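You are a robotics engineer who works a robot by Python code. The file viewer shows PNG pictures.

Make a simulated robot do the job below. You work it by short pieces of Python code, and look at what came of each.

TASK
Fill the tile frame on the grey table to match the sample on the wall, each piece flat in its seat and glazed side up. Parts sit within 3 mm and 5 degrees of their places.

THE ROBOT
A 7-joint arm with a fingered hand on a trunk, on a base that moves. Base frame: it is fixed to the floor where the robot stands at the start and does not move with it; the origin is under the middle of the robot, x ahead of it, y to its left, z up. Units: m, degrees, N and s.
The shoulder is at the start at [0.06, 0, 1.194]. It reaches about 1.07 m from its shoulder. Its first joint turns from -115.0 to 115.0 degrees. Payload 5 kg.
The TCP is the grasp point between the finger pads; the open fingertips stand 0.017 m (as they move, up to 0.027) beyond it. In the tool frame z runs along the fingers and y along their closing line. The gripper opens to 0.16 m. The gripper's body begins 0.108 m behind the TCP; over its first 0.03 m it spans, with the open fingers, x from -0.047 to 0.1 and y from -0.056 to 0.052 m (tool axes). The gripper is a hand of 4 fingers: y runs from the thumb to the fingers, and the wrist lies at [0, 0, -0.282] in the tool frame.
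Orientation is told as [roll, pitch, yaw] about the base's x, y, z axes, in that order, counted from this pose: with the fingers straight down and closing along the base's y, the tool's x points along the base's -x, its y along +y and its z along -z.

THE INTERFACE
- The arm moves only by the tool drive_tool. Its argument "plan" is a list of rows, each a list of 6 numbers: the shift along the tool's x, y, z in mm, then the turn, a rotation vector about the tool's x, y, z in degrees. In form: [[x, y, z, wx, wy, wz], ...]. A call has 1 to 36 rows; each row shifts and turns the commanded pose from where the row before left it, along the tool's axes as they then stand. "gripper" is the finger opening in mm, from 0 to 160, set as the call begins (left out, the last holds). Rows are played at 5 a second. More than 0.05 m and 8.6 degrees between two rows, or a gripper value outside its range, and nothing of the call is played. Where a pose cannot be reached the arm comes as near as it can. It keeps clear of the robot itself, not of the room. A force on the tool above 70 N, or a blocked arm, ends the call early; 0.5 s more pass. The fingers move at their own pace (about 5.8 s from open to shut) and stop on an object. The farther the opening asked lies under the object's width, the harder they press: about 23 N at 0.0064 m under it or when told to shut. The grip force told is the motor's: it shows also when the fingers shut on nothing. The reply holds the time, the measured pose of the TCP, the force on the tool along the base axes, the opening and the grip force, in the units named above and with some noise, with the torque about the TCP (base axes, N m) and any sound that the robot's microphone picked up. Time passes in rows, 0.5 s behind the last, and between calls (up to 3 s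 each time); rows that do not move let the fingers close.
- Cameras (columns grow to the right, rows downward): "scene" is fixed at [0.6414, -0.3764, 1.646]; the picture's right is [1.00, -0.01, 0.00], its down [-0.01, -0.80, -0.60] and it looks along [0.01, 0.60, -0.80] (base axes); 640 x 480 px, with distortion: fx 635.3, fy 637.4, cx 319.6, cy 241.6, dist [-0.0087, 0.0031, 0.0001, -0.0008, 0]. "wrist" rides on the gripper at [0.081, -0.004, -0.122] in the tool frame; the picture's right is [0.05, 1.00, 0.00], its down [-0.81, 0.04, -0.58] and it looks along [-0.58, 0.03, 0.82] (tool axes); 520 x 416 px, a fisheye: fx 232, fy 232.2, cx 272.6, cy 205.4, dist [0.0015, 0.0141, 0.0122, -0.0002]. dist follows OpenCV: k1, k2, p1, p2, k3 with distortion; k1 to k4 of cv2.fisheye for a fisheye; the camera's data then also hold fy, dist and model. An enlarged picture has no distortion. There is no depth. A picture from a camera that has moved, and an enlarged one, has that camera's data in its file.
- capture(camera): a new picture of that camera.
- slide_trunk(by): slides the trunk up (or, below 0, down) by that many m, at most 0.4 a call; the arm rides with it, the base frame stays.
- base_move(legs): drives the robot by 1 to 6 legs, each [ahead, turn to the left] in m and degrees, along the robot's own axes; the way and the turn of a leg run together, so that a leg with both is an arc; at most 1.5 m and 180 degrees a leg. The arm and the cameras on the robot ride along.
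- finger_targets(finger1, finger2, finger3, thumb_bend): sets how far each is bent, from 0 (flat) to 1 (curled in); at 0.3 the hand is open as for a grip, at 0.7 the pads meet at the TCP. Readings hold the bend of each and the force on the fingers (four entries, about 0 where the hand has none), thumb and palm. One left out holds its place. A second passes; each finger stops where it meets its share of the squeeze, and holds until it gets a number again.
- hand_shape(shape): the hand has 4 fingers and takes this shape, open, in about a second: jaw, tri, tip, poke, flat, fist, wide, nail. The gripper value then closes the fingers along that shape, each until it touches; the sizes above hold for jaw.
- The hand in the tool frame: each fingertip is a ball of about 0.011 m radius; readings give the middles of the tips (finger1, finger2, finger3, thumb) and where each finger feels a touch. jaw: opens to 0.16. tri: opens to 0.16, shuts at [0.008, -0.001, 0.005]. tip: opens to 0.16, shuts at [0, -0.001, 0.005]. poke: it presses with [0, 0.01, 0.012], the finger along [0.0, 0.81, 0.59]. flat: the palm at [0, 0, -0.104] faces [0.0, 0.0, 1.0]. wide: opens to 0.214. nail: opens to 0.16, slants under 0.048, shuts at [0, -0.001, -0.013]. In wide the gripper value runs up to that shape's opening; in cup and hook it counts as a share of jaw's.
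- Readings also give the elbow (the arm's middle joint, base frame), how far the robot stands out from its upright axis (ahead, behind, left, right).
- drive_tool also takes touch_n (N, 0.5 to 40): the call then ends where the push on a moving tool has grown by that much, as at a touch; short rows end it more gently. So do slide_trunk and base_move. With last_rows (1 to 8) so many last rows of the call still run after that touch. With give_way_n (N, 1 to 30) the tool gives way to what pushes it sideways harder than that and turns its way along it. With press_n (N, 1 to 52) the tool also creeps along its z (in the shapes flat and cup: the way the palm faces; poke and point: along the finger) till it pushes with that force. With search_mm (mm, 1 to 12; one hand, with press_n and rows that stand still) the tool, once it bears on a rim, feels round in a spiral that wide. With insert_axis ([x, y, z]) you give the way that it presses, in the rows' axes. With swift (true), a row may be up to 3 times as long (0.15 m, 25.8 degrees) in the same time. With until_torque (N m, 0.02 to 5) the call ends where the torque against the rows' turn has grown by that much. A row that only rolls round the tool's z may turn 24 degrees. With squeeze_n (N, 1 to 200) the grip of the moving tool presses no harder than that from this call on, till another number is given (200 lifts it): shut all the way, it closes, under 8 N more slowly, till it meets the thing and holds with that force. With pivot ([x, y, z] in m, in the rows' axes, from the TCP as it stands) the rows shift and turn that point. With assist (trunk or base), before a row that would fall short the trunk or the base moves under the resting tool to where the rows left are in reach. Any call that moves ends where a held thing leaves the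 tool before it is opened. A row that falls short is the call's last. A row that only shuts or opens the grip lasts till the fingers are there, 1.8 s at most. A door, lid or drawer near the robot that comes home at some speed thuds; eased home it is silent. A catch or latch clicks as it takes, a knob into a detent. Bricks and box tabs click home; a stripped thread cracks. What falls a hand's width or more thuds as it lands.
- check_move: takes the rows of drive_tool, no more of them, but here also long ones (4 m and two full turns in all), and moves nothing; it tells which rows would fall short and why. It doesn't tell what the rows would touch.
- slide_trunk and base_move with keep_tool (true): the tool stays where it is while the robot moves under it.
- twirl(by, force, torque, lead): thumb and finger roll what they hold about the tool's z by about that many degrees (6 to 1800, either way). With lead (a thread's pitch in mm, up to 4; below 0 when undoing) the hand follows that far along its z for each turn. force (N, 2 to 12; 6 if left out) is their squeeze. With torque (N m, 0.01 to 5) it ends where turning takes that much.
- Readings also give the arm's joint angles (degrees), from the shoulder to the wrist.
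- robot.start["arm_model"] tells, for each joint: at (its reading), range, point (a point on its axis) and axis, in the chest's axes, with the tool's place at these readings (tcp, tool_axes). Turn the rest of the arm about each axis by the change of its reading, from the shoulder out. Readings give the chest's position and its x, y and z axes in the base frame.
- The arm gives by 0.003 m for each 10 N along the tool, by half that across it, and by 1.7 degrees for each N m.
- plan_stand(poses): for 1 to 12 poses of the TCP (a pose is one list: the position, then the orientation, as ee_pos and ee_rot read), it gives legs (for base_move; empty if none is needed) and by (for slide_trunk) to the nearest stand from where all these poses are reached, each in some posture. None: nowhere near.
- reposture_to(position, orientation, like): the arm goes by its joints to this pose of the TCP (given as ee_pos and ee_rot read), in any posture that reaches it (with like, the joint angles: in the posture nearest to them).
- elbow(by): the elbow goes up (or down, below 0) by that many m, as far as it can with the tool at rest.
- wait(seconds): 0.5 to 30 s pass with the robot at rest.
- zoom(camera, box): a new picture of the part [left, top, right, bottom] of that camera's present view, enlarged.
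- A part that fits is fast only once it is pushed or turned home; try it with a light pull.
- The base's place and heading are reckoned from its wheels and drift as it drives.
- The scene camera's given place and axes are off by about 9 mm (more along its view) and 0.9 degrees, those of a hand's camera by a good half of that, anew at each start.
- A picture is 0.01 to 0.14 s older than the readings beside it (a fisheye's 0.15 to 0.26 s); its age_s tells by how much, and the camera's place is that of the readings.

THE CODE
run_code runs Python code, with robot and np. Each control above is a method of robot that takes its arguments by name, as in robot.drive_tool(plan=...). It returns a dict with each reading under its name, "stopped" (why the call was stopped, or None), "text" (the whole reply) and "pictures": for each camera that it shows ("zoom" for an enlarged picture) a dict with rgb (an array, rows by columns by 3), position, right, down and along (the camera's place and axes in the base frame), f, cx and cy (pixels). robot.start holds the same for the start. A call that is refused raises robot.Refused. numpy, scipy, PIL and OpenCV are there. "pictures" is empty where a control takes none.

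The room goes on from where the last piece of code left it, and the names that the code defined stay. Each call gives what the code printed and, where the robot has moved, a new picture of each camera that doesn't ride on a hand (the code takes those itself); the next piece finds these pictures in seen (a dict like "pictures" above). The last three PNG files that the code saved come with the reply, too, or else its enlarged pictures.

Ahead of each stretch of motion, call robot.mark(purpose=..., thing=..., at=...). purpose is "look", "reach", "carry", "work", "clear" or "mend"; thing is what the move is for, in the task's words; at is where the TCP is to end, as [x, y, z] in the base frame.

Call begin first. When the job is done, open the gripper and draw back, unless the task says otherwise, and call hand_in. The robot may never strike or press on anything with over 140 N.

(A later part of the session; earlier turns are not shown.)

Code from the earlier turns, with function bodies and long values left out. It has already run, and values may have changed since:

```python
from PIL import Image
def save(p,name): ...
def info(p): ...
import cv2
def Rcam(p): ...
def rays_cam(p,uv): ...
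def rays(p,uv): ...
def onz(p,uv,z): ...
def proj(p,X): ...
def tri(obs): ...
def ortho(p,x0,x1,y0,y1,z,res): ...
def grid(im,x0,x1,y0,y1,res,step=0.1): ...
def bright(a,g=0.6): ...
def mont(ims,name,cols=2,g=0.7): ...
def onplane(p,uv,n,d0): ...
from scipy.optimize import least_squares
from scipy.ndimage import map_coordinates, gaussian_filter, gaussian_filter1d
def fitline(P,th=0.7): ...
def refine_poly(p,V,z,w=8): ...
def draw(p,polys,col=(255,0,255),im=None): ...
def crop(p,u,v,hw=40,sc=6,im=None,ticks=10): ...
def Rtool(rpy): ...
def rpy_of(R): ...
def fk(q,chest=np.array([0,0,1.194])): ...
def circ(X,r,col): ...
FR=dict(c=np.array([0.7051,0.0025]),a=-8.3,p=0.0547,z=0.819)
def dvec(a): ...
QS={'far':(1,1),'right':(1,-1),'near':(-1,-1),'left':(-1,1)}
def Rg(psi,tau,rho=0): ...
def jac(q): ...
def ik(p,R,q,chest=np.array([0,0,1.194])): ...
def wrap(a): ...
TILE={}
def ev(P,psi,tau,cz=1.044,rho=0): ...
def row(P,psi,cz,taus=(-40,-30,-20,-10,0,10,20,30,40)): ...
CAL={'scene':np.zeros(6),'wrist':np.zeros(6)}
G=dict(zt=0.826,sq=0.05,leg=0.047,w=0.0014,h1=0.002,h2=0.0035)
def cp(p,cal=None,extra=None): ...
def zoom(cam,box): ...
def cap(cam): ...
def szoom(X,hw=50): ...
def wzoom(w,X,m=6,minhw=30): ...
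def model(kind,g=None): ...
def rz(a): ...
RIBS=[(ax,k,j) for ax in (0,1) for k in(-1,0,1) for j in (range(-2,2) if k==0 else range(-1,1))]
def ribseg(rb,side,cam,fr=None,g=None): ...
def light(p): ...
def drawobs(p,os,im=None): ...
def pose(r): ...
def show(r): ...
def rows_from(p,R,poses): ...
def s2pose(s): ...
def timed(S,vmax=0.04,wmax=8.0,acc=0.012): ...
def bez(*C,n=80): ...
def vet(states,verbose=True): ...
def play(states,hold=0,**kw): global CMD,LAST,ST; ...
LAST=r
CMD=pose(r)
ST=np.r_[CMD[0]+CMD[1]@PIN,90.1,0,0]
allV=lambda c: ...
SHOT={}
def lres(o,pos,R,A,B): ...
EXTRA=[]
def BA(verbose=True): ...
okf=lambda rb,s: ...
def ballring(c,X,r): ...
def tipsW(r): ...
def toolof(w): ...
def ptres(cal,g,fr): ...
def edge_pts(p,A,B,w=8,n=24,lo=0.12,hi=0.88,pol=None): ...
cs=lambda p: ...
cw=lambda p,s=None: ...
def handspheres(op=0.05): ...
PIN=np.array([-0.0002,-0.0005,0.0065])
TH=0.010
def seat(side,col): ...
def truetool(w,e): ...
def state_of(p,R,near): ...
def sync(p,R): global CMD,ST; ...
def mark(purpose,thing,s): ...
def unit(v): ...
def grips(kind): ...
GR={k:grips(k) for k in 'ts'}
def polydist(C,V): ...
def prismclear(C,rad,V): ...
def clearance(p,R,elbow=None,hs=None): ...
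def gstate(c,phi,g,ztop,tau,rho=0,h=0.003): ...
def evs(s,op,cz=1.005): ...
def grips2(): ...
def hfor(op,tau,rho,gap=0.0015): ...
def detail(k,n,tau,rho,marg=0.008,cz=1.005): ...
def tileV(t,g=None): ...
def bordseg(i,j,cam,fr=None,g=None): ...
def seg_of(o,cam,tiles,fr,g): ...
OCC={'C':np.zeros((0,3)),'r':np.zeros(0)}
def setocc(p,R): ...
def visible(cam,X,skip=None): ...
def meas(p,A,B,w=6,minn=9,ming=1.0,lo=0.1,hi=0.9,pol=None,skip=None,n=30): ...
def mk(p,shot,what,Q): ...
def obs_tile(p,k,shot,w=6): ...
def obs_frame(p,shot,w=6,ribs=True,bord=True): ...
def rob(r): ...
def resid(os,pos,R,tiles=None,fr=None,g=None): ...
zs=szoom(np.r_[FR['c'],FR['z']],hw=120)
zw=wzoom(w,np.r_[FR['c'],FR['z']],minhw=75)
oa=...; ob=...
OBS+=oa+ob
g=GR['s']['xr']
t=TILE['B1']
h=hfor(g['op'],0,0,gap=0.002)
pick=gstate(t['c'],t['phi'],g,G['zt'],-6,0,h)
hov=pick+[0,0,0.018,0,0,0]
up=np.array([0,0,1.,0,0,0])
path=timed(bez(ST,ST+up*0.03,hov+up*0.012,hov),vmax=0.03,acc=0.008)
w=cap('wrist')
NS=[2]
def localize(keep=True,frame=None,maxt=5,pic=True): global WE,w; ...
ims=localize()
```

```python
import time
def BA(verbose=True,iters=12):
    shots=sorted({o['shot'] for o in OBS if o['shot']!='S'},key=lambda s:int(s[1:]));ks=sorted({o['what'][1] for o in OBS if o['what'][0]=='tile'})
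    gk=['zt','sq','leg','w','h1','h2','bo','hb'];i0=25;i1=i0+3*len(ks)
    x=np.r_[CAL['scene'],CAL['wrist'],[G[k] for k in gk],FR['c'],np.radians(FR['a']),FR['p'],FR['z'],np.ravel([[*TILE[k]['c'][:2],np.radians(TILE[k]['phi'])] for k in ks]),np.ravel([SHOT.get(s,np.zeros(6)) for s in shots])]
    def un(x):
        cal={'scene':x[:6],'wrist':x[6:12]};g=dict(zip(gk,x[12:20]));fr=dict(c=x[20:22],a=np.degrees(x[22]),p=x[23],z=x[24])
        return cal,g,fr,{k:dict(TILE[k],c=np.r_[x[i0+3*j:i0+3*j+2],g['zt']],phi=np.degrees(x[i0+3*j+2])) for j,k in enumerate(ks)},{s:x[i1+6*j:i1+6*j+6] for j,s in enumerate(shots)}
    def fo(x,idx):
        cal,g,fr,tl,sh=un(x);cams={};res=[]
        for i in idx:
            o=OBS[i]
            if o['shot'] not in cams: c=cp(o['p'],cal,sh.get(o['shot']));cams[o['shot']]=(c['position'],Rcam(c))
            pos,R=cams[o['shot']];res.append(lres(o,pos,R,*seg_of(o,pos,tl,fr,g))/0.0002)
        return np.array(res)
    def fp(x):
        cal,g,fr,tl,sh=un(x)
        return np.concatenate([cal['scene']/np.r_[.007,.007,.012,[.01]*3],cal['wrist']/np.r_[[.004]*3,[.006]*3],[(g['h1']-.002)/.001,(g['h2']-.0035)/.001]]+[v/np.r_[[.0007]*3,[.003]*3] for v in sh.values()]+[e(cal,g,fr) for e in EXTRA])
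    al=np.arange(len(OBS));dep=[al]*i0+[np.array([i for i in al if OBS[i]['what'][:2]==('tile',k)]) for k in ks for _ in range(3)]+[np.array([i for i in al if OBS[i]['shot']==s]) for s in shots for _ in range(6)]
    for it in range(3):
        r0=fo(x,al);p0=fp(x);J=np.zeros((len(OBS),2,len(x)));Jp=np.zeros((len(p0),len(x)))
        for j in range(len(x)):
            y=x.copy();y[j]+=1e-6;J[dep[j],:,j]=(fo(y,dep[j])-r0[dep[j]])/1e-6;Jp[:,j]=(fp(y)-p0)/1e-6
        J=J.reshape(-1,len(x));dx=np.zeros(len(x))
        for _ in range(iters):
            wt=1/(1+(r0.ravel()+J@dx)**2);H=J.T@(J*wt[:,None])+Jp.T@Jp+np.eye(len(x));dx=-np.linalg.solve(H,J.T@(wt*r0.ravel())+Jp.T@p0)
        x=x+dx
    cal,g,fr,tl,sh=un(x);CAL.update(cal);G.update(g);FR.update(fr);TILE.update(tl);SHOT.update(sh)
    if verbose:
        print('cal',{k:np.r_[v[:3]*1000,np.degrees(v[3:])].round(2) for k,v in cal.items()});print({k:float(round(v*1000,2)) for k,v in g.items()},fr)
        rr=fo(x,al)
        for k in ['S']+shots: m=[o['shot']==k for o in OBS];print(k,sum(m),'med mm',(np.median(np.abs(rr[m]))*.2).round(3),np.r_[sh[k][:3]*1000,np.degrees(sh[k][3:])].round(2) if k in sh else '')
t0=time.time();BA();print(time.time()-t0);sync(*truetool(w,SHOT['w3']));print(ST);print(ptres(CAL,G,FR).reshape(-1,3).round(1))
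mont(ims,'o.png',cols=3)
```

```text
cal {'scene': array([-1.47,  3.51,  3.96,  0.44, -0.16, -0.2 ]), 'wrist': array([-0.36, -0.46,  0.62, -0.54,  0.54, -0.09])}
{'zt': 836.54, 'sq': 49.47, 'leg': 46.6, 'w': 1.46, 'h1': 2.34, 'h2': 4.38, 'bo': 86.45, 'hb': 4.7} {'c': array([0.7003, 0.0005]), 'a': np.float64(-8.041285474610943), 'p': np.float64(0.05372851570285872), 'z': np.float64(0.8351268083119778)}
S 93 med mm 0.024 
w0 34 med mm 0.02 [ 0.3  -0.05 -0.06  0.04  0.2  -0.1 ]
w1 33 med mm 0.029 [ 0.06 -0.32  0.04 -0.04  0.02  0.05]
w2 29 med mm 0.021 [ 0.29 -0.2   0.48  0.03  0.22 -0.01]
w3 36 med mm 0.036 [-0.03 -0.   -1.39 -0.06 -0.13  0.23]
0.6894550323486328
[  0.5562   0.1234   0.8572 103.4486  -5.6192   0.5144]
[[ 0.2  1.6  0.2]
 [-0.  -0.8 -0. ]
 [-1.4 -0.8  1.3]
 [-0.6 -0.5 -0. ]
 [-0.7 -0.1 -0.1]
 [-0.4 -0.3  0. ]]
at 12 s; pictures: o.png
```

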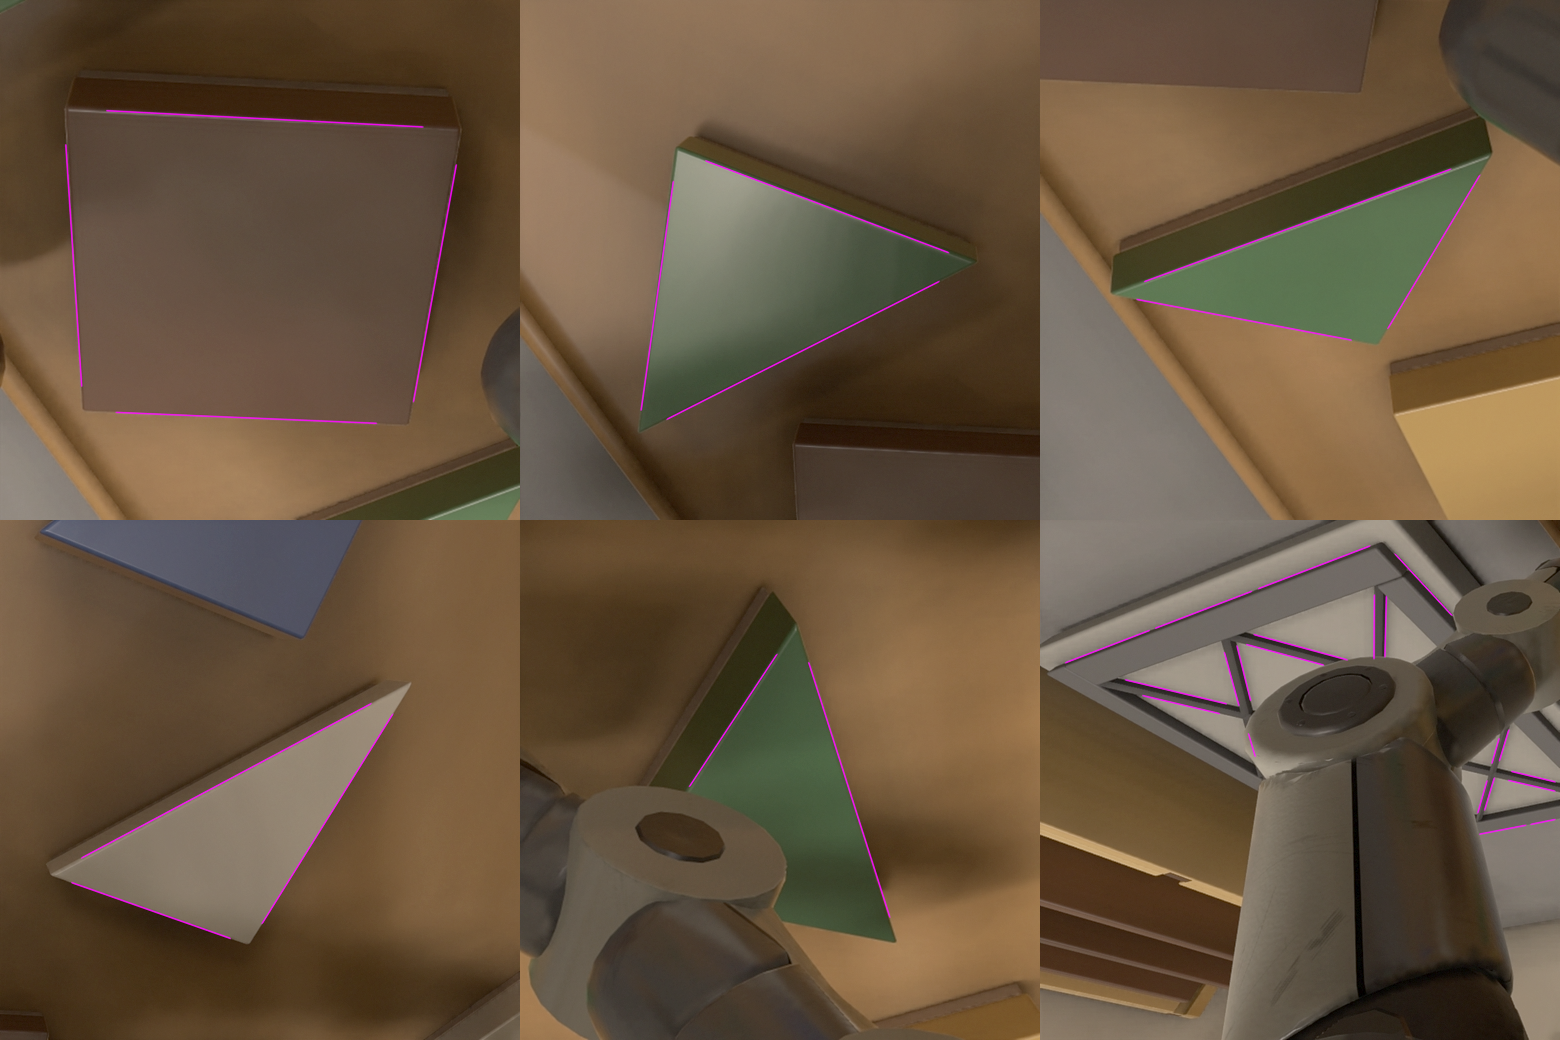

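```python
t=TILE['B1'];g=GR['s']['xr'];pick=gstate(t['c'],t['phi'],g,G['zt'],-6,-0.8,0.0028)
path=timed(bez(ST,pick+up*0.008,pick),vmax=0.005,acc=0.004)
mark('reach','brown square tile',pick)
r=play(path,touch_n=3)
ims=localize()
z1=wzoom(w,tileV(TILE['B1']),m=45);z2=szoom(ST[:3],hw=45)
mont([draw(cp(z1,None,WE),allV(z1)),z2],'o.png')
```

```text
t 13.7 stop stopped in row 5: the force on the tool changed by as much as was asked; the commanded pose now lies on the row's line, as far along as the tool got pos [0.5575, 0.1264, 0.8472] rot [0.6, -5.9, 13.5] F [0.0, 0.9, 0.3] open 0.0596 ff 0.0 [0.1, 0.0, 0.0, 0.0, 1.1, 0.0]
  tips [0.0002, 0.0406, 0.0061] [0.0002, -0.0421, 0.0033] q [0.1, 19.5, 16.2, 112.5, -20.3, 50.1, -96.8] elbow [0.224, 0.0089, 1.3572] chest 1.0051
   ['touch: [-, -, -, [-0.0027, -0.0474, 0.0185]]', "joints allow a turn about the tool's z of: [360.0, -100.0]", "stopped in row 5: the force on the tool changed by as much as was asked; the commanded pose now lies on the row's line, as far along as the tool got"]
  err mm [0. 0. 0.] deg [0. 0. 0.]
w4 38 edges, med 0.062 mm corr [ 1.54 -0.34  0.21  0.05  0.05 -0.04] | off plan [-1.12 -0.15 -0.62  0.17  0.11  0.19]
at 14 s; pictures: scene, o.png
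```

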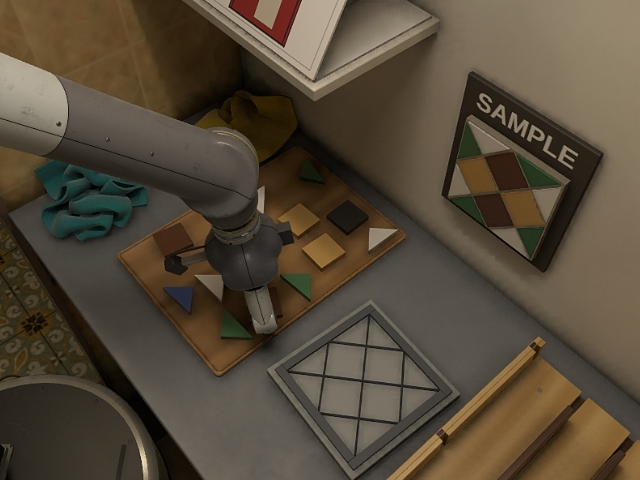

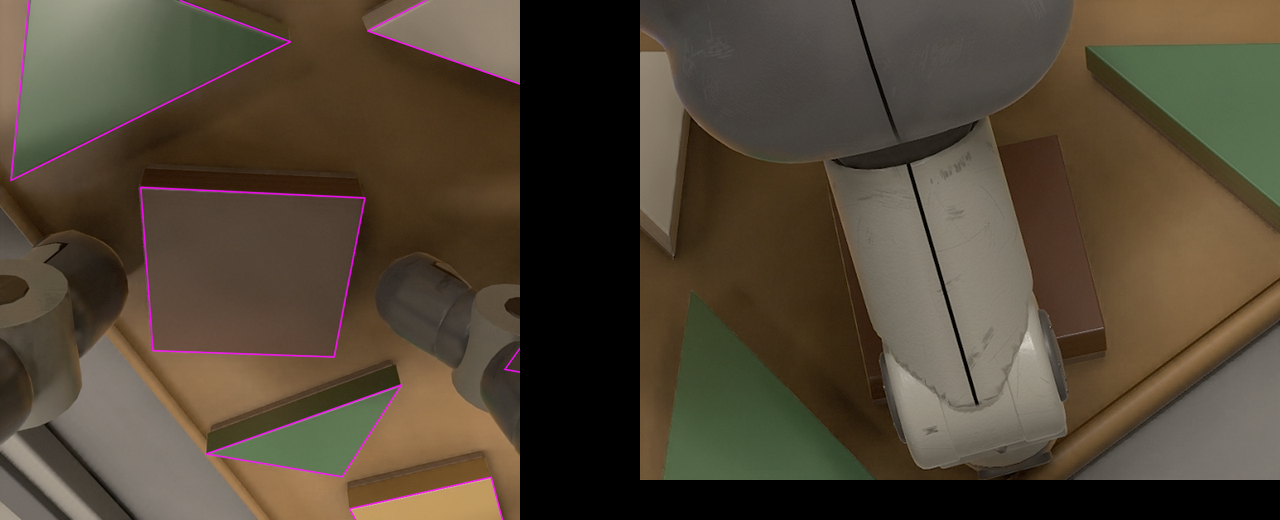

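```python
print(ST)
r=play([],hold=5,gripper=0,squeeze_n=5)
TILE['B1']['unsure']=True
ims=localize(keep=False)
z1=wzoom(w,tileV(TILE['B1']),m=45);z2=szoom(ST[:3],hw=45)
mont([draw(cp(z1,None,WE),allV(z1)),draw(cp(z2),allV(z2))],'o.png')
```

```text
[  0.5573   0.126    0.8401 103.8151  -5.8853  -0.6075]
t 15.7 stop None pos [0.5576, 0.1264, 0.8472] rot [0.7, -5.9, 13.5] F [0.3, 0.1, -1.1] open 0.0445 ff 5.6 [0.1, 3.4, 0.0, 0.0, 3.6, 0.1]
  tips [-0.0005, 0.0325, 0.0058] [0.0001, -0.0345, 0.0037] q [0.1, 19.5, 16.2, 112.5, -20.2, 50.1, -96.9] elbow [0.224, 0.0089, 1.3572] chest 1.0051
   ['mean force: [0.0, -0.01, 0.17]', 'touch: [-, [-0.0006, 0.0236, 0.0092], -, [-0.0002, -0.0252, 0.0094]]', "joints allow a turn about the tool's z of: [360.0, -100.0]"]
  err mm [1.2 0.2 0.6] deg [ 0.09  0.01 -0.24]
w5 36 edges, med 0.046 mm corr [ 1.44 -0.37  0.29  0.08  0.08 -0.03] | off plan [ 0.05 -0.05 -0.12  0.01  0.04 -0.07]
at 16 s; pictures: scene, o.png
```

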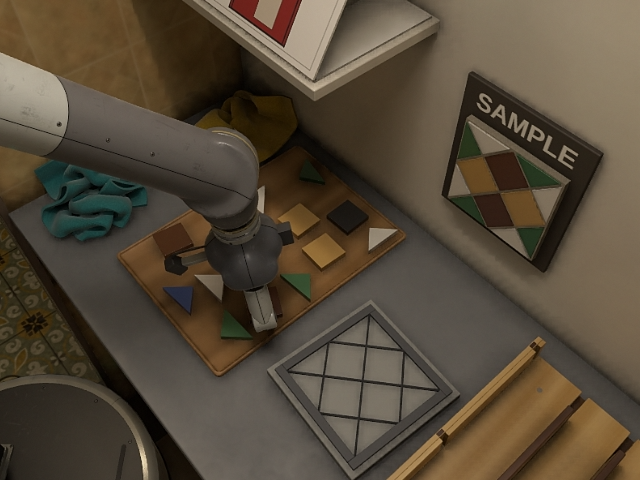

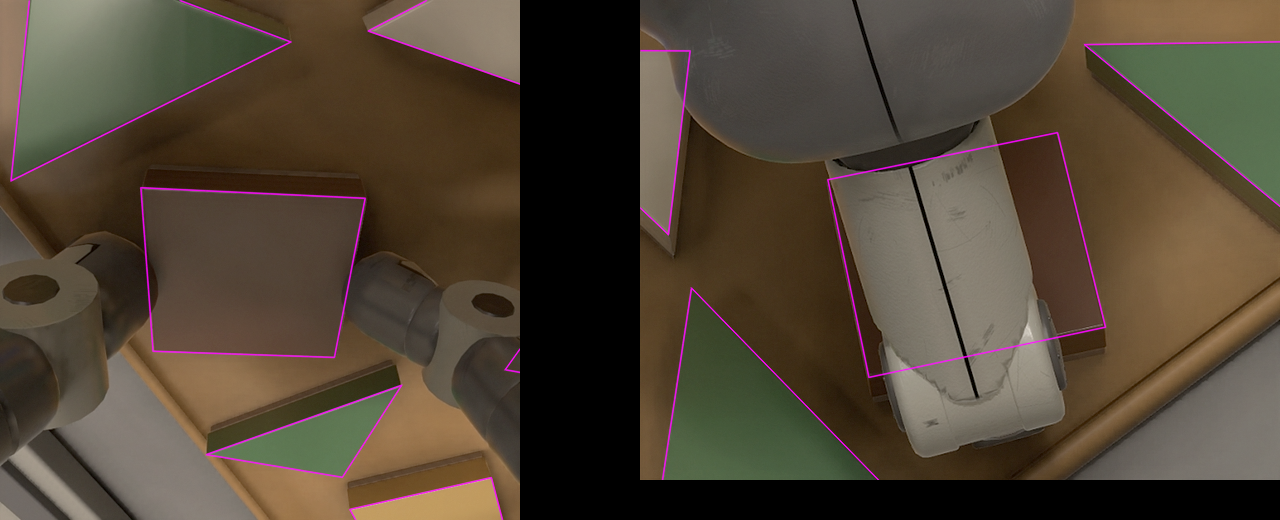

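```python
HELD={}
def take(k):
    """tile k leaves the tray: keep its old pose for the calibration, track it in the tool frame"""
    t=TILE[k];TILE[k+'_0']=dict(t,gone=True)
    for o in OBS:
        if o['what'][:2]==('tile',k): o['what']=('tile',k+'_0',o['what'][2])
    p,R=CMD;HELD.clear();HELD.update(k=k,c=R.T@(np.r_[t['c'][:2],G['zt']]-p),R=R.T@rz(t['phi']));t['held']=True;t.pop('unsure',None);upd_held(p,R)
def upd_held(p,R):
    t=TILE[HELD['k']];t['c']=p+R@HELD['c'];t['R']=R@HELD['R'];t['phi']=np.degrees(np.arctan2(t['R'][1,0],t['R'][0,0]))
def fit_held(ws=(10,4)):
    k=HELD['k'];p,R=CMD;upd_held(p,R);t=TILE[k];c0=t['c'].copy();R0=t['R'].copy()
    zw=wzoom(w,tileV(t),m=14);zw['extra']=WE;zs=szoom(t['c'],hw=45);cw_=cp(zw,None,WE);cs_=cp(zs);x=np.zeros(6)
    def st(x): t['c']=c0+x[:3];t['R']=cv2.Rodrigues(x[3:].copy())[0]@R0
    for ww in ws:
        oa=obs_tile(zw,k,'h',ww);ob=obs_tile(zs,k,'S',ww*.7)
        def f(x):
            st(x);return np.r_[rob(resid(oa,cw_['position'],Rcam(cw_))/.0002) if oa else [],rob(resid(ob,cs_['position'],Rcam(cs_))/.0003) if ob else [],x/np.r_[[.001]*3,[.03]*3]]
        s=least_squares(f,x,x_scale=1e-3);x=s.x;st(x)
    HELD.update(c=R.T@(t['c']-p),R=R.T@t['R']);upd_held(p,R)
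    print('held',k,'edges',len(oa),len(ob),'res',(np.abs(s.fun[:-6]).mean()*.2).round(2),'moved in hand mm',(R.T@x[:3]*1000).round(2),'deg',np.degrees(R.T@x[3:]).round(2),'| c',t['c'],'phi %.1f'%t['phi'],'tilt %.1f'%np.degrees(np.arccos(min(1,t['R'][2,2]))))
    return [drawobs(zw,oa,draw(cw_,[tileV(t)],(0,255,255))),drawobs(zs,ob,draw(cs_,[tileV(t)],(0,255,255)))]
def look_held(keep=False):
    upd_held(*CMD);ims=localize(keep=keep);return fit_held(),ims
take('B1');fit_held()
c,ph=seat('near','B');place=gstate(c,ph+90,GR['s']['x'],FR['z']+TH,-6,-0.6,0.0035);print(place)
mark('carry','brown square tile',place)
path=timed(bez(ST,ST+up*0.018),vmax=0.006,acc=0.004)
r=play(path)
a,_=look_held();mont(a,'o.png')
```

```text
held B1 edges 3 2 res 0.02 moved in hand mm [ 0.09  0.46 -0.01] deg [ 0.26  0.41 -0.05] | c [0.5579 0.1255 0.8366] phi -76.3 tilt 0.5
[ 0.67   -0.022   0.8486 81.9587 -6.     -0.6   ]
t 17.0 stop None pos [0.557, 0.1258, 0.8669] rot [0.7, -5.9, 13.5] F [-0.3, -0.5, 0.3] open 0.0445 ff 4.7 [0.1, 3.3, 0.1, 0.1, 3.3, 0.1]
  tips [-0.0005, 0.0325, 0.0058] [0.0001, -0.0345, 0.0037] q [0.5, 18.0, 16.5, 111.5, -20.3, 53.0, -98.3] elbow [0.2141, 0.0056, 1.3628] chest 1.0051
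   ['touch: [-, [0.0004, 0.0244, 0.0085], -, [0.0014, -0.0253, 0.0092]]', "joints allow a turn about the tool's z of: [360.0, -100.0]"]
  err mm [ 0.6 -0.4  2.4] deg [ 0.03 -0.04 -0.25]
w6 36 edges, med 0.054 mm corr [ 0.35 -1.42  1.    0.04  0.06 -0.01] | off plan [ 0.4   0.03 -0.69 -0.02  0.04 -0.05]
held B1 edges 4 2 res 0.05 moved in hand mm [ 0.07 -0.03 -0.14] deg [-0.83 -0.06 -0.05] | c [0.5583 0.1255 0.854 ] phi -76.2 tilt 0.7
at 17 s; pictures: scene, o.png
```

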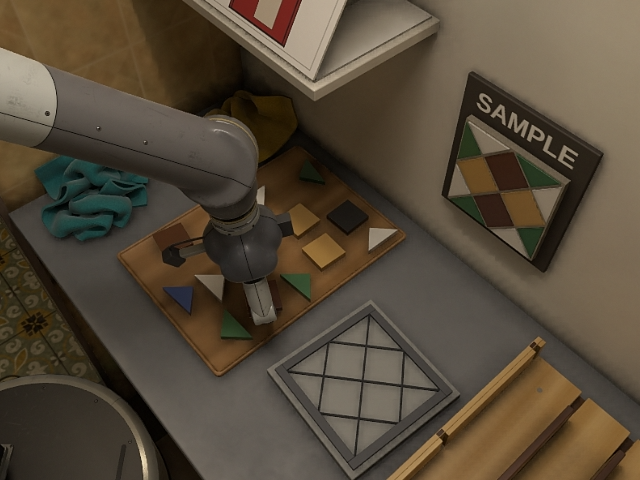

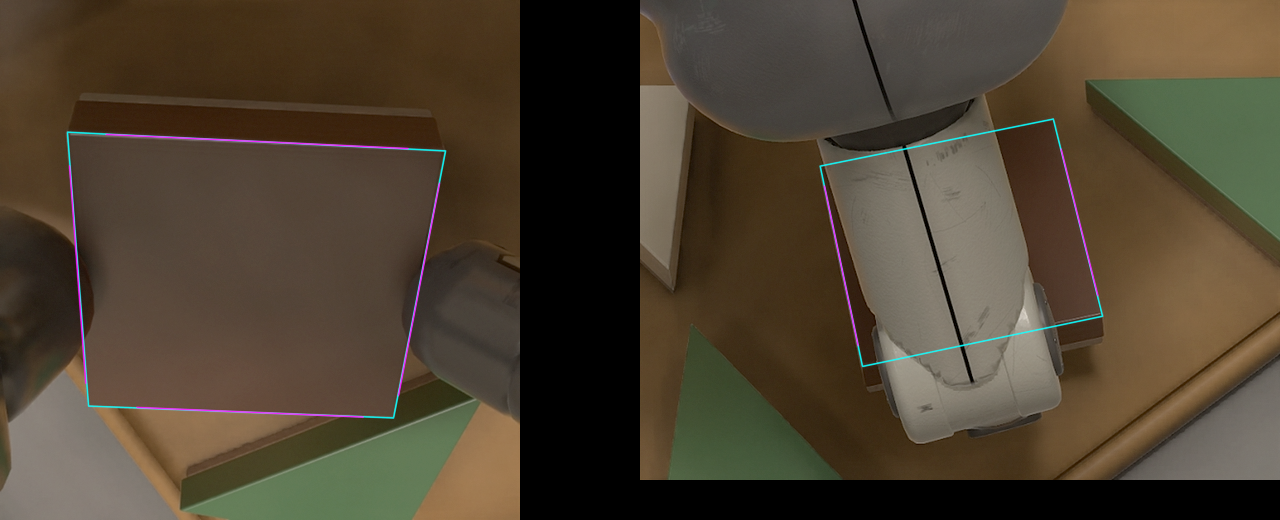

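```python
def place_state(side,col,psi_near,dz=0.0,level=1.0):
    c,ph=seat(side,col);t=TILE[HELD['k']];best=None
    for a in ([0] if t['kind']=='t' else [0,90,180,270]):
        R=rz(ph+a)@HELD['R'].T;p=c+[0,0,TH+dz]-R@HELD['c'];s=state_of(p,R,psi_near)
        if best is None or abs(s[3]-psi_near)<abs(best[3]-psi_near): best=s
    return best
hov=place_state('near','B',82,0.014);print(hov)
path=timed(bez(ST,ST+up*0.025,hov+up*0.018,hov),vmax=0.028,acc=0.008);vet(path)
r=play(path)
a,ims=look_held(keep=True);mont(a+ims,'o.png',cols=3);print(seat('near','B'))
```

```text
[ 0.6697 -0.0216  0.8624 81.9754 -6.1966 -0.1231]
rows 11 clear {'shelf': 69} J6 53.0 61.0 J7 -106.0 -101.0 | every row is in reach
t 19.7 stop None pos [0.6692, -0.0217, 0.8684] rot [0.5, -6.3, -7.9] F [-0.1, -0.4, -1.1] open 0.0445 ff 5.0 [0.0, 3.4, 0.1, 0.1, 3.2, 0.0]
  tips [-0.0005, 0.0325, 0.0058] [0.0001, -0.0345, 0.0037] q [8.2, 29.4, 8.3, 92.7, -21.8, 60.7, -96.6] elbow [0.2834, -0.0243, 1.3205] chest 1.0051
   ['touch: [-, [-0.0004, 0.0244, 0.0092], -, [0.0007, -0.0256, 0.0086]]', "joints allow a turn about the tool's z of: [360.0, -90.0]"]
  err mm [ 0.3 -0.7 -0.5] deg [ 0.36 -0.15  0.18]
w7 55 edges, med 0.038 mm corr [ 1.13 -0.26 -0.47 -0.06  0.11  0.1 ] | off plan [ 0.04 -0.08  0.41  0.34 -0.2  -0.55]
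held B1 edges 4 1 res 0.07 moved in hand mm [-0.24 -0.05  0.47] deg [ 0.25 -0.08 -0.01] | c [ 0.6703 -0.0225  0.8591] phi -97.7 tilt 0.4
(array([ 0.67  , -0.0223,  0.8351]), np.float64(-8.041285474610943))
at 20 s; pictures: scene, o.png
```

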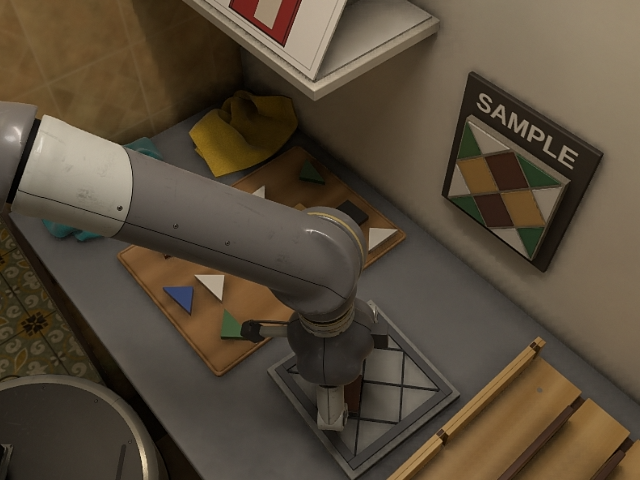

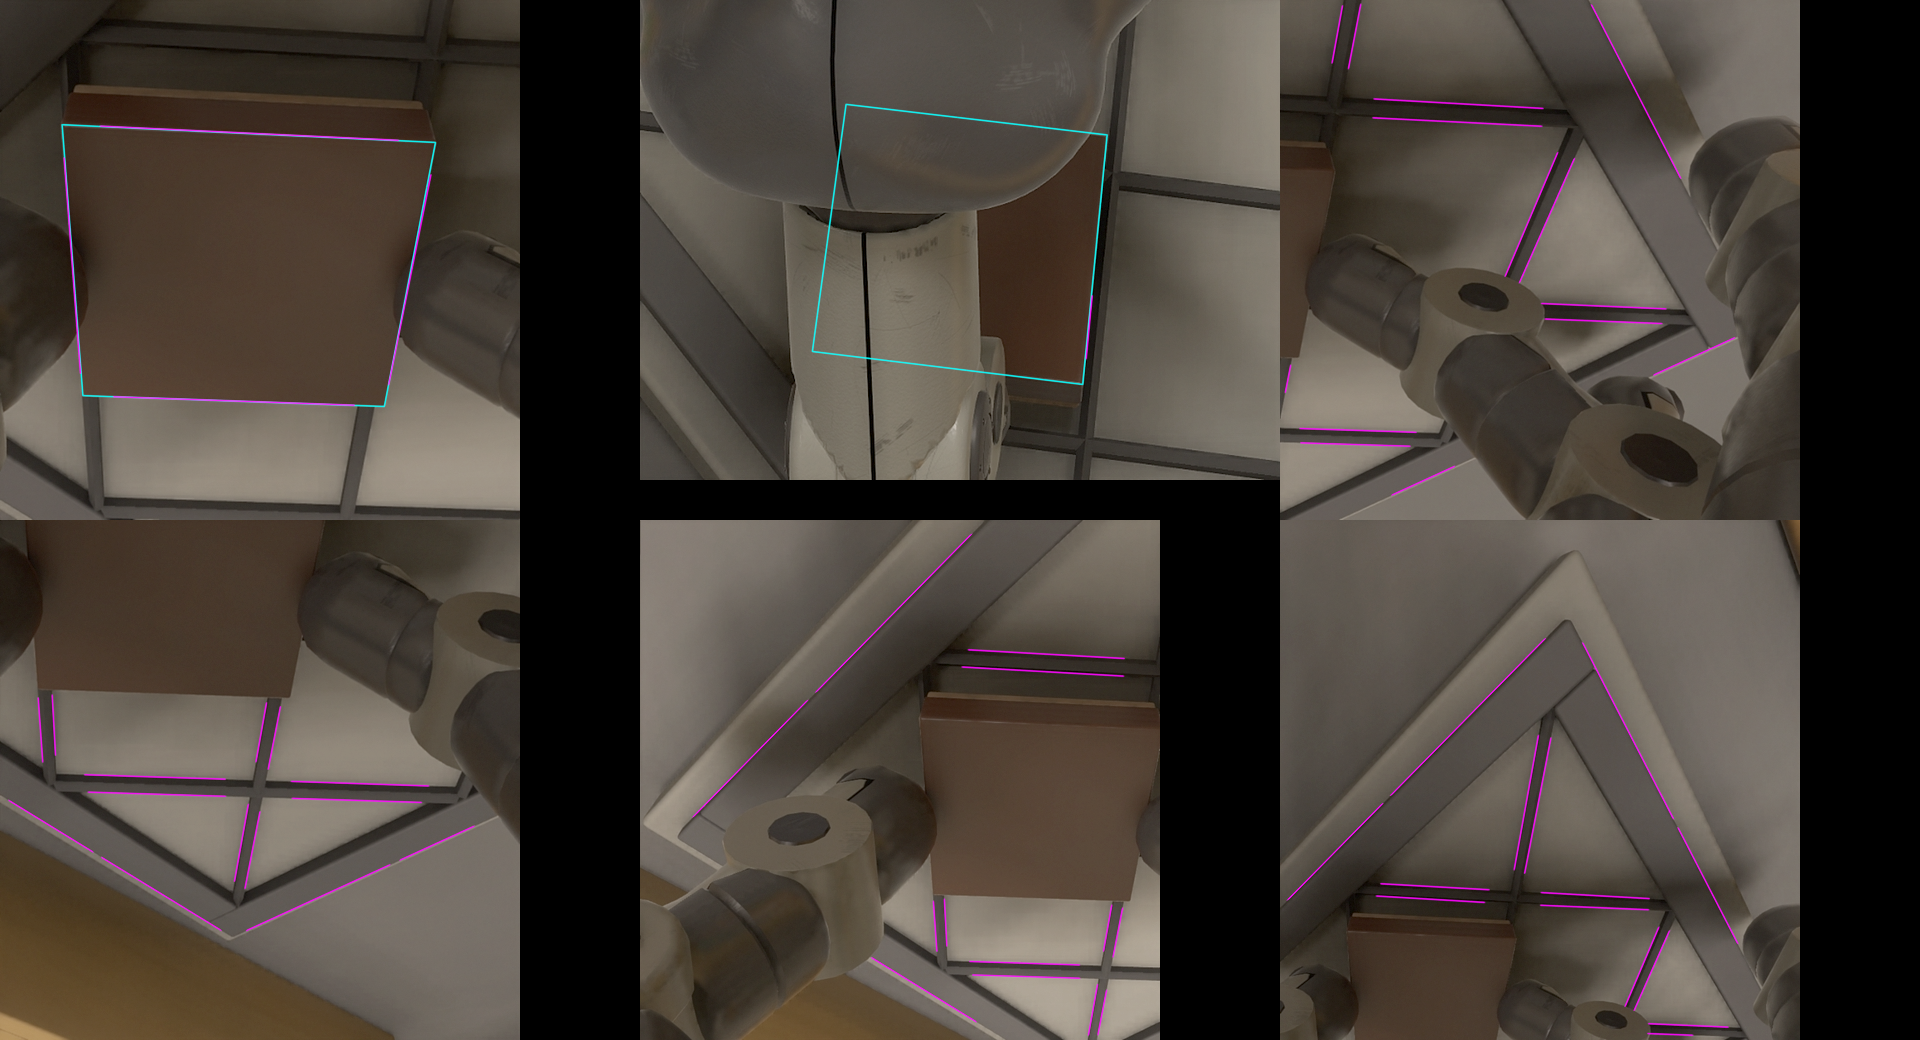

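```python
pl=place_state('near','B',82,0.0006)
mark('carry','brown square tile',pl)
path=timed(bez(ST,pl+up*0.007,pl),vmax=0.004,acc=0.003)
r=play(path,touch_n=3)
a,ims=look_held(keep=True);mont(a,'o.png');print(seat('near','B'))
```

```text
t 21.1 stop None pos [0.6685, -0.0217, 0.8572] rot [0.2, -6.1, -8.3] F [-0.2, 0.7, 0.5] open 0.0445 ff 4.8 [0.1, 3.9, 0.1, 0.0, 3.5, 0.0]
  tips [-0.0005, 0.0325, 0.0058] [0.0001, -0.0345, 0.0037] q [7.8, 30.4, 8.0, 92.9, -21.9, 59.6, -95.2] elbow [0.2887, -0.0255, 1.318] chest 1.0051
   ['touch: [-, [-0.0002, 0.0239, 0.0085], -, [0.0007, -0.0245, 0.0094]]', "joints allow a turn about the tool's z of: [360.0, -90.0]"]
  err mm [-0.1 -0.7  1.3] deg [-0.17  0.04 -0.27]
w8 55 edges, med 0.044 mm corr [ 2.22 -0.85 -0.86  0.06  0.19  0.06] | off plan [ 0.2  -0.27  0.64 -0.19  0.07  0.1 ]
held B1 edges 3 1 res 0.01 moved in hand mm [ 0.12  0.23 -0.18] deg [-0.07  0.14 -0.06] | c [ 0.6701 -0.0224  0.8465] phi -98.2 tilt 0.2
(array([ 0.67  , -0.0223,  0.8351]), np.float64(-8.041285474610943))
at 21 s; pictures: scene, o.png
```

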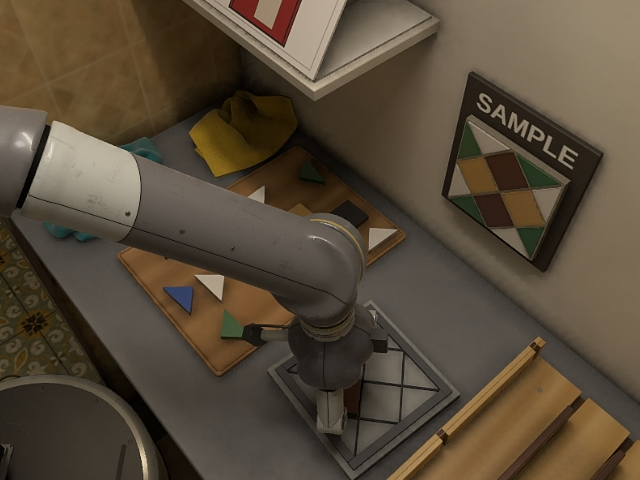

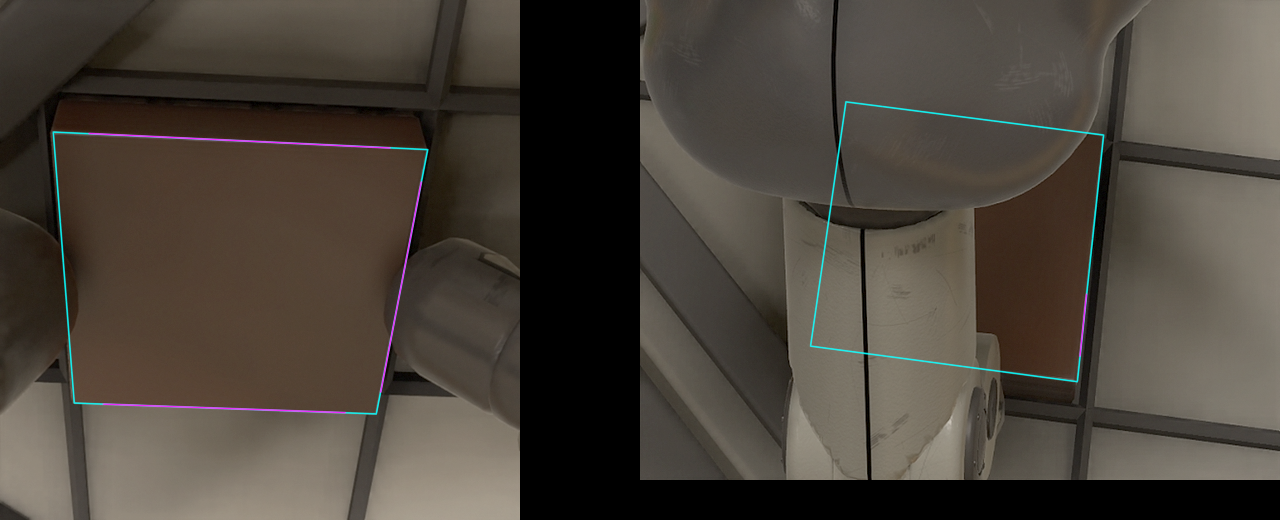

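```python
SEATED={}
def fit_placed(k,usew=True,ws=(8,4)):
    t=TILE[k];c,ph=seat(*SEATED[k]);ph0=t['phi'];c0=np.r_[t['c'][:2],FR['z']+TH];R0=rz(ph0);x=np.zeros(6)
    def st(x): t['c']=c0+x[:3];t['R']=cv2.Rodrigues(x[3:].copy())[0]@R0
    st(x);Z=[szoom(t['c'],hw=45)]
    if usew: z=wzoom(w,tileV(t),m=14);z['extra']=WE;Z.append(z)
    Cs=[cp(z,None,z.get('extra')) for z in Z]
    for ww in ws:
        O=[obs_tile(z,k,'h',ww) for z in Z]
        def f(x): st(x);return np.concatenate([rob(resid(o,cc['position'],Rcam(cc))/.0002) for o,cc in zip(O,Cs) if o]+[x/np.r_[.002,.002,.001,.02,.02,.05]])
        x=least_squares(f,x,x_scale=1e-3).x;st(x)
    t['phi']=ph0+np.degrees(x[5]);da=wrap(t['phi']-ph) if t['kind']=='t' else (t['phi']-ph+45)%90-45
    print('seated',k,SEATED[k],'edges',[len(o) for o in O],'off mm',((t['c']-c-[0,0,TH])*1000).round(2),'turn %.1f tilt %.1f'%(da,np.degrees(np.hypot(x[3],x[4]))))
    return [drawobs(z,o,draw(cc,[model(t['kind'])@rz(ph).T+c+[0,0,TH]],(0,255,255))) for z,o,cc in zip(Z,O,Cs)]
NAME={'B':'brown square tile','O':'ochre square tile','G':'green triangle tile','W':'white triangle tile'}
def release(side,col,dop=7,rise=0.016):
    k=HELD['k'];goal=ST+up*rise;mark('clear',NAME[k[0]],goal)
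    path=np.vstack([ST,timed(bez(ST,goal),vmax=0.008,acc=0.005)])
    play(path,gripper=round(LAST['opening']*1000+dop,1))
    t=TILE[k];t.pop('held');t['placed']=True;t['unsure']=True;SEATED[k]=(side,col);t['c'][2]=FR['z']+TH;HELD.clear()
    localize(keep=False);ims=fit_placed(k);return ims
mont(release('near','B'),'o.png')
```

```text
t 22.9 stop None pos [0.6694, -0.0217, 0.8734] rot [0.2, -6.1, -8.3] F [0.4, 0.0, 0.0] open 0.0509 ff 0.1 [0.1, 0.1, 0.1, 0.1, 0.1, 0.0]
  tips [-0.0001, 0.0357, 0.0068] [-0.0005, -0.0382, 0.004] q [7.8, 29.5, 8.0, 91.9, -22.4, 62.0, -96.1] elbow [0.282, -0.0281, 1.3216] chest 1.0051
   ["joints allow a turn about the tool's z of: [360.0, -90.0]"]
  err mm [ 0.6 -0.4  0.8] deg [-0.08 -0.04 -0.08]
w9 61 edges, med 0.054 mm corr [ 0.77 -2.02  1.28  0.11  0.12 -0.06] | off plan [ 0.98  0.29 -1.08  0.01  0.01  0.02]
seated B1 ('near', 'B') edges [1, 4] off mm [ 0.11 -0.15  1.44] turn -0.2 tilt 0.3
at 23 s; pictures: scene, o.png
```

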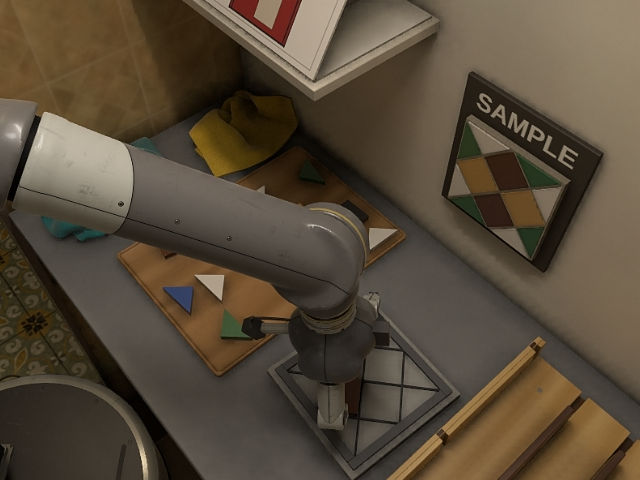

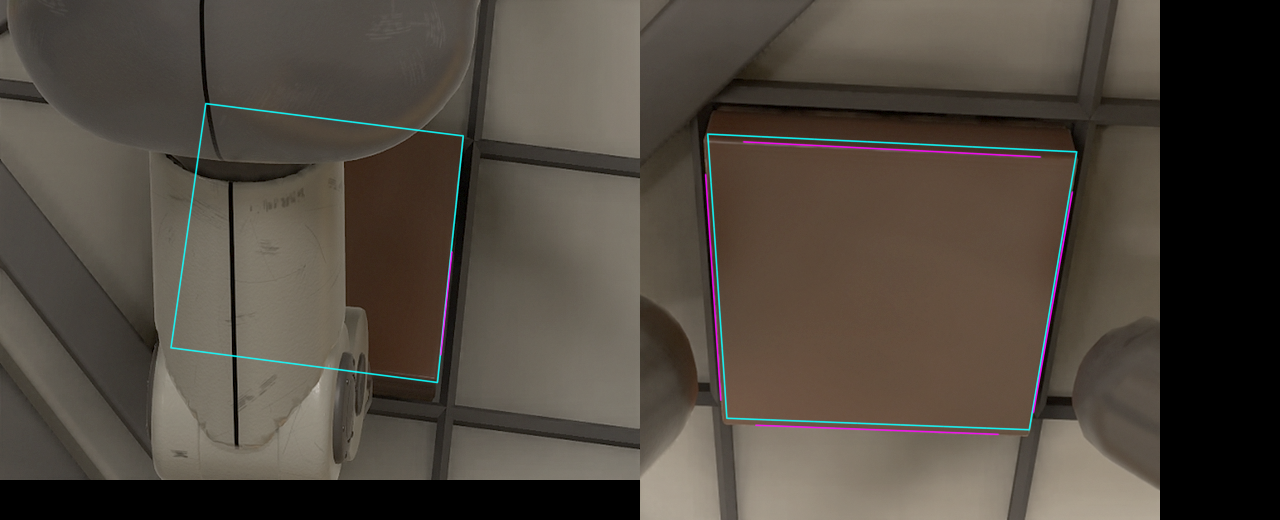

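```python
TH=0.0114;BA(False)
GR={k:grips(k) for k in 'ts'};GR['s'].update(grips2());print(G,FR)
sync(*truetool(w,WE));localize(keep=False)
def lowclear(states,op,skip=()):
    hs=handspheres(op);hs=np.vstack([hs,[[0,0.0335+(op-.048)/2,0.0145,0.0045],[0,-0.042-(op-.048)/2,0.0145,0.0045]]]);mn={}
    for s in states:
        p,R=s2pose(s);C=p+hs[:,:3]@R.T;rad=hs[:,3]
        if HELD: V=p+(HELD['c']+(model(TILE[HELD['k']]['kind'])-[0,0,TH])@HELD['R'].T)@R.T;V=np.vstack([V,(V+np.roll(V,1,0))/2]);C=np.vstack([C,V]);rad=np.r_[rad,np.zeros(len(V))]
        for k,u in TILE.items():
            if u.get('gone') or u.get('held') or k in skip: continue
            mn[k]=min(mn.get(k,9),prismclear(C,rad,tileV(u)))
    return {k:round(v*1000,1) for k,v in mn.items() if v<0.006}
JOB={}
def pickstate():
    t=TILE[JOB['k']];s=gstate(t['c'],t['phi'],JOB['g'],G['zt'],JOB['tau'],JOB['rho'],JOB['h']);s[3]=JOB.get('psi',s[3])+wrap(s[3]-JOB.get('psi',s[3]));return s
def job(k,n,tau,side,psi2,rho=-0.8,h=0.0024,marg=9):
    JOB.clear();g=GR[TILE[k]['kind']][n] if isinstance(n,str) else n
    JOB.update(k=k,g=g,tau=tau,rho=rho,h=h,side=side,psi2=psi2,op=round(g['op']*1000+marg,1));s=pickstate()
    print('pick',s,'op',JOB['op'],'clear',lowclear([s],JOB['op']/1000));return s
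def ok(path,op,minc=0.012):
    mn,txt=vet(path);lc=lowclear(path,op);print('  tiles',lc)
    return min(mn.values())>minc and txt.startswith('every row') and min(lc.values(),default=9)>2
def views():
    V=tileV(TILE[JOB['k']]);z1=wzoom(w,V,m=50);z2=szoom(V.mean(0),hw=60);return [draw(cp(z1,None,WE),[V]),draw(cp(z2),[V])]
def approach(ctrl=None,dz=0.018):
    hov=pickstate()+up*dz;path=timed(bez(ST,*(ctrl or [ST+up*0.025,hov+up*0.035]),hov),vmax=0.035,acc=0.01)
    if not ok(path,JOB['op']/1000): print('NOT PLAYED');return
    mark('reach',NAME[JOB['k'][0]],pickstate());play(path,gripper=JOB['op']);localize();mont(views(),'o.png')
job('W1','a1',0,'right',62);approach()
ims=fit_placed('B1',usew=False);mont(views()+ims,'o.png',cols=3)
```

```text
{'zt': np.float64(0.8368121340817964), 'sq': np.float64(0.0494673101494639), 'leg': np.float64(0.04660017437240265), 'w': np.float64(0.0014746435648178068), 'h1': np.float64(0.0023159543392550536), 'h2': np.float64(0.004386452076071196), 'bo': np.float64(0.08649580881741155), 'hb': np.float64(0.004470955264629507)} {'c': array([ 0.7005, -0.0005]), 'a': np.float64(-8.179073940328227), 'p': np.float64(0.05373552550019559), 'z': np.float64(0.835392626568754)}
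w10 58 edges, med 0.026 mm corr [-0.07 -1.82  1.47  0.1   0.06 -0.08] | off plan [ 0.21 -1.02  0.01 -0.02 -0.02  0.06]
pick [  0.4741   0.1684   0.8392 -20.2897   0.      -0.8   ] op 57.4 clear {'W1': np.float64(3.5)}
rows 17 clear {'shelf': 62} J6 56.0 64.0 J7 -100.0 27.0 | every row is in reach
  tiles {}
t 26.8 stop None pos [0.4746, 0.1693, 0.8647] rot [0.9, -0.1, -110.5] F [-0.7, 0.5, -0.6] open 0.0567 ff 0.1 [0.0, 0.0, 0.0, 0.0, 0.0, 0.0]
  tips [0.0005, 0.0392, 0.0056] [0.0001, -0.0409, 0.0032] q [-24.4, 12.3, -1.9, 118.5, -15.4, 56.6, 28.3] elbow [0.1719, 0.0482, 1.3751] chest 1.0051
   ["joints allow a turn about the tool's z of: [150.0, -210.0]"]
  err mm [0.  0.8 1. ] deg [-0.13 -0.06 -0.21]
w11 15 edges, med 0.091 mm corr [ 0.25 -0.33  1.21 -0.02  0.18 -0.16] | off plan [ 1.13  0.69  0.51 -0.   -0.23 -0.17]
seated B1 ('near', 'B') edges [4] off mm [-0.23  0.12 -0.37] turn -0.2 tilt 0.2
at 27 s; pictures: scene, o.png
```

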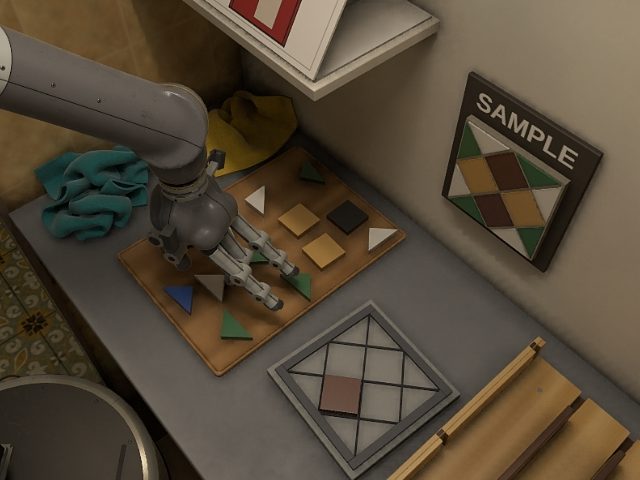

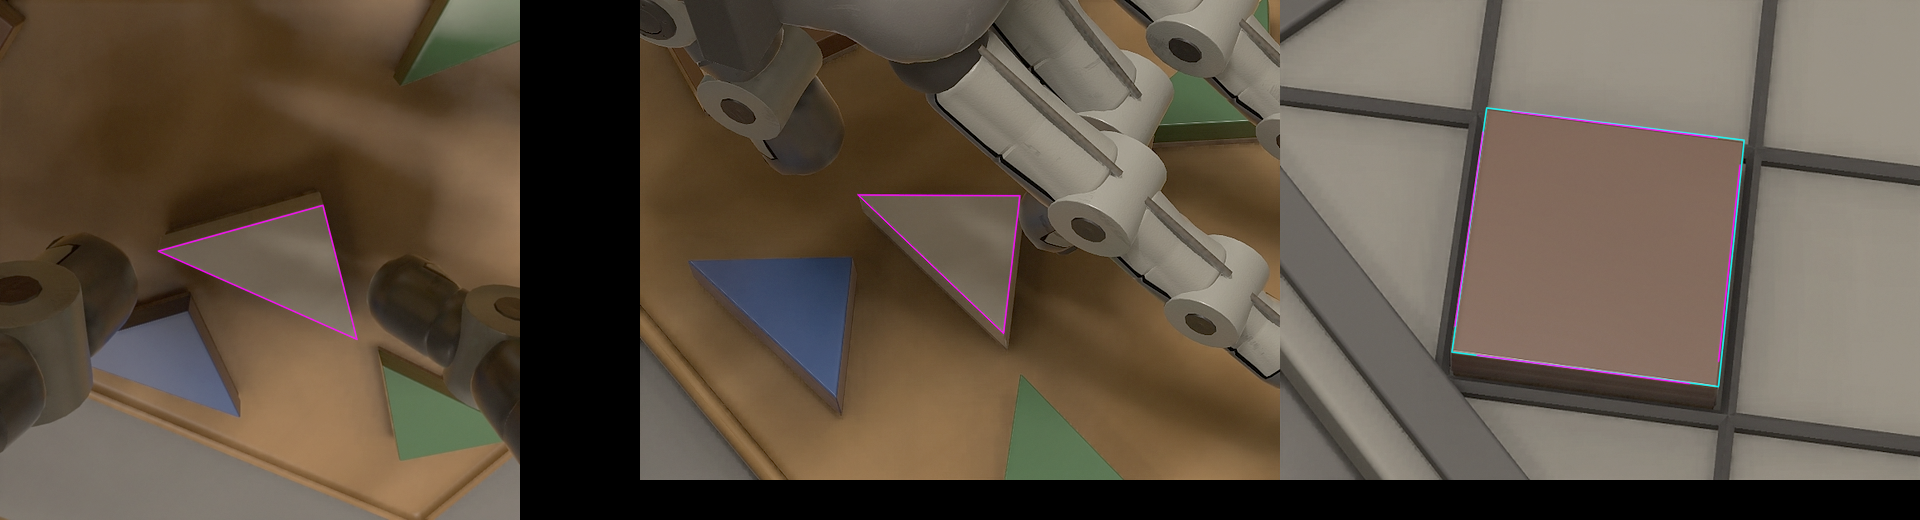

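```python
def inplace(k):
    z=wzoom(w,tileV(TILE[k]),m=14);z['extra']=WE;o=obs_tile(z,k,'h',8);c=cp(z,None,WE)
    e=np.abs(resid(o,c['position'],Rcam(c))).max()*1000 if o else 99;print('  tile check',len(o),'edges, max %.2f mm'%e);return len(o)>=2 and e<1.2
def close(sq=5):
    k=JOB['k'];play([],hold=1,gripper=0,squeeze_n=sq)
    if LAST['finger_force']<2: play([],hold=2)
    TILE[k]['unsure']=True;localize(keep=False);take(k);mont(fit_held((14,8,4)),'o.png')
def grab(sq=5):
    s=pickstate();k=JOB['k'];mark('reach',NAME[k[0]],s)
    play(timed(bez(ST,s+up*0.009,s),vmax=0.005,acc=0.004),touch_n=3.5);localize()
    e=(ST-s)[:3]*1000;print('  at grasp, off',e.round(1))
    if not inplace(k) or np.hypot(*e[:2])>1.8 or e[2]>1.8: mont(views(),'o.png');print('NOT CLOSED');return False
    close(sq);return True
BA(False);localize(keep=False)
grab()
```

```text
w12 15 edges, med 0.100 mm corr [ 0.28 -0.32  0.99 -0.01  0.18 -0.16] | off plan [0.06 0.13 0.17 0.   0.01 0.  ]
t 28.1 stop None pos [0.4744, 0.1676, 0.8459] rot [0.9, -0.1, -110.5] F [-0.9, 0.7, -0.1] open 0.0567 ff 0.0 [0.0, 0.1, 0.0, 0.0, 0.0, 0.0]
  tips [0.0005, 0.0392, 0.0056] [0.0001, -0.0409, 0.0032] q [-24.2, 14.0, -1.9, 119.6, -14.4, 53.5, 29.0] elbow [0.1798, 0.0536, 1.3717] chest 1.0051
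   ["joints allow a turn about the tool's z of: [260.0, -210.0]"]
  err mm [-0.3 -1.   0.1] deg [-0.13 -0.06 -0.19]
w13 13 edges, med 0.115 mm corr [ 0.31  1.57 -0.32 -0.12  0.11  0.04] | off plan [ 0.63 -0.12  1.37 -0.2  -0.29 -0.13]
  at grasp, off [ 0.6 -0.1  1.4]
  tile check 3 edges, max 0.51 mm
t 29.4 stop None pos [0.4745, 0.1676, 0.8463] rot [0.9, 0.0, -110.5] F [-0.1, -1.0, 0.0] open 0.0441 ff 5.2 [0.1, 4.1, 0.0, 0.0, 4.4, 0.0]
  tips [0.0003, 0.033, 0.0066] [-0.0005, -0.0351, 0.0042] q [-24.2, 13.9, -1.9, 119.6, -14.4, 53.5, 29.0] elbow [0.1798, 0.0536, 1.3717] chest 1.0051
   ['mean force: [0.04, 0.06, 0.14]', 'touch: [-, [-0.0024, 0.0255, 0.0095], -, [-0.0004, -0.025, 0.0082]]', "joints allow a turn about the tool's z of: [260.0, -210.0]"]
  err mm [-0.8 -0.9 -0.9] deg [ 0.28 -0.07  0.01]
w14 16 edges, med 0.072 mm corr [ 0.14  0.91  0.94 -0.07  0.16 -0.1 ] | off plan [ 0.04 -0.09 -1.04  0.14  0.09  0.01]
held W1 edges 3 3 res 0.06 moved in hand mm [-0.15  0.94  0.07] deg [-0.02  0.46  0.5 ] | c [0.482  0.1602 0.8368] phi -136.3 tilt 0.5
at 29 s; pictures: scene, o.png
```

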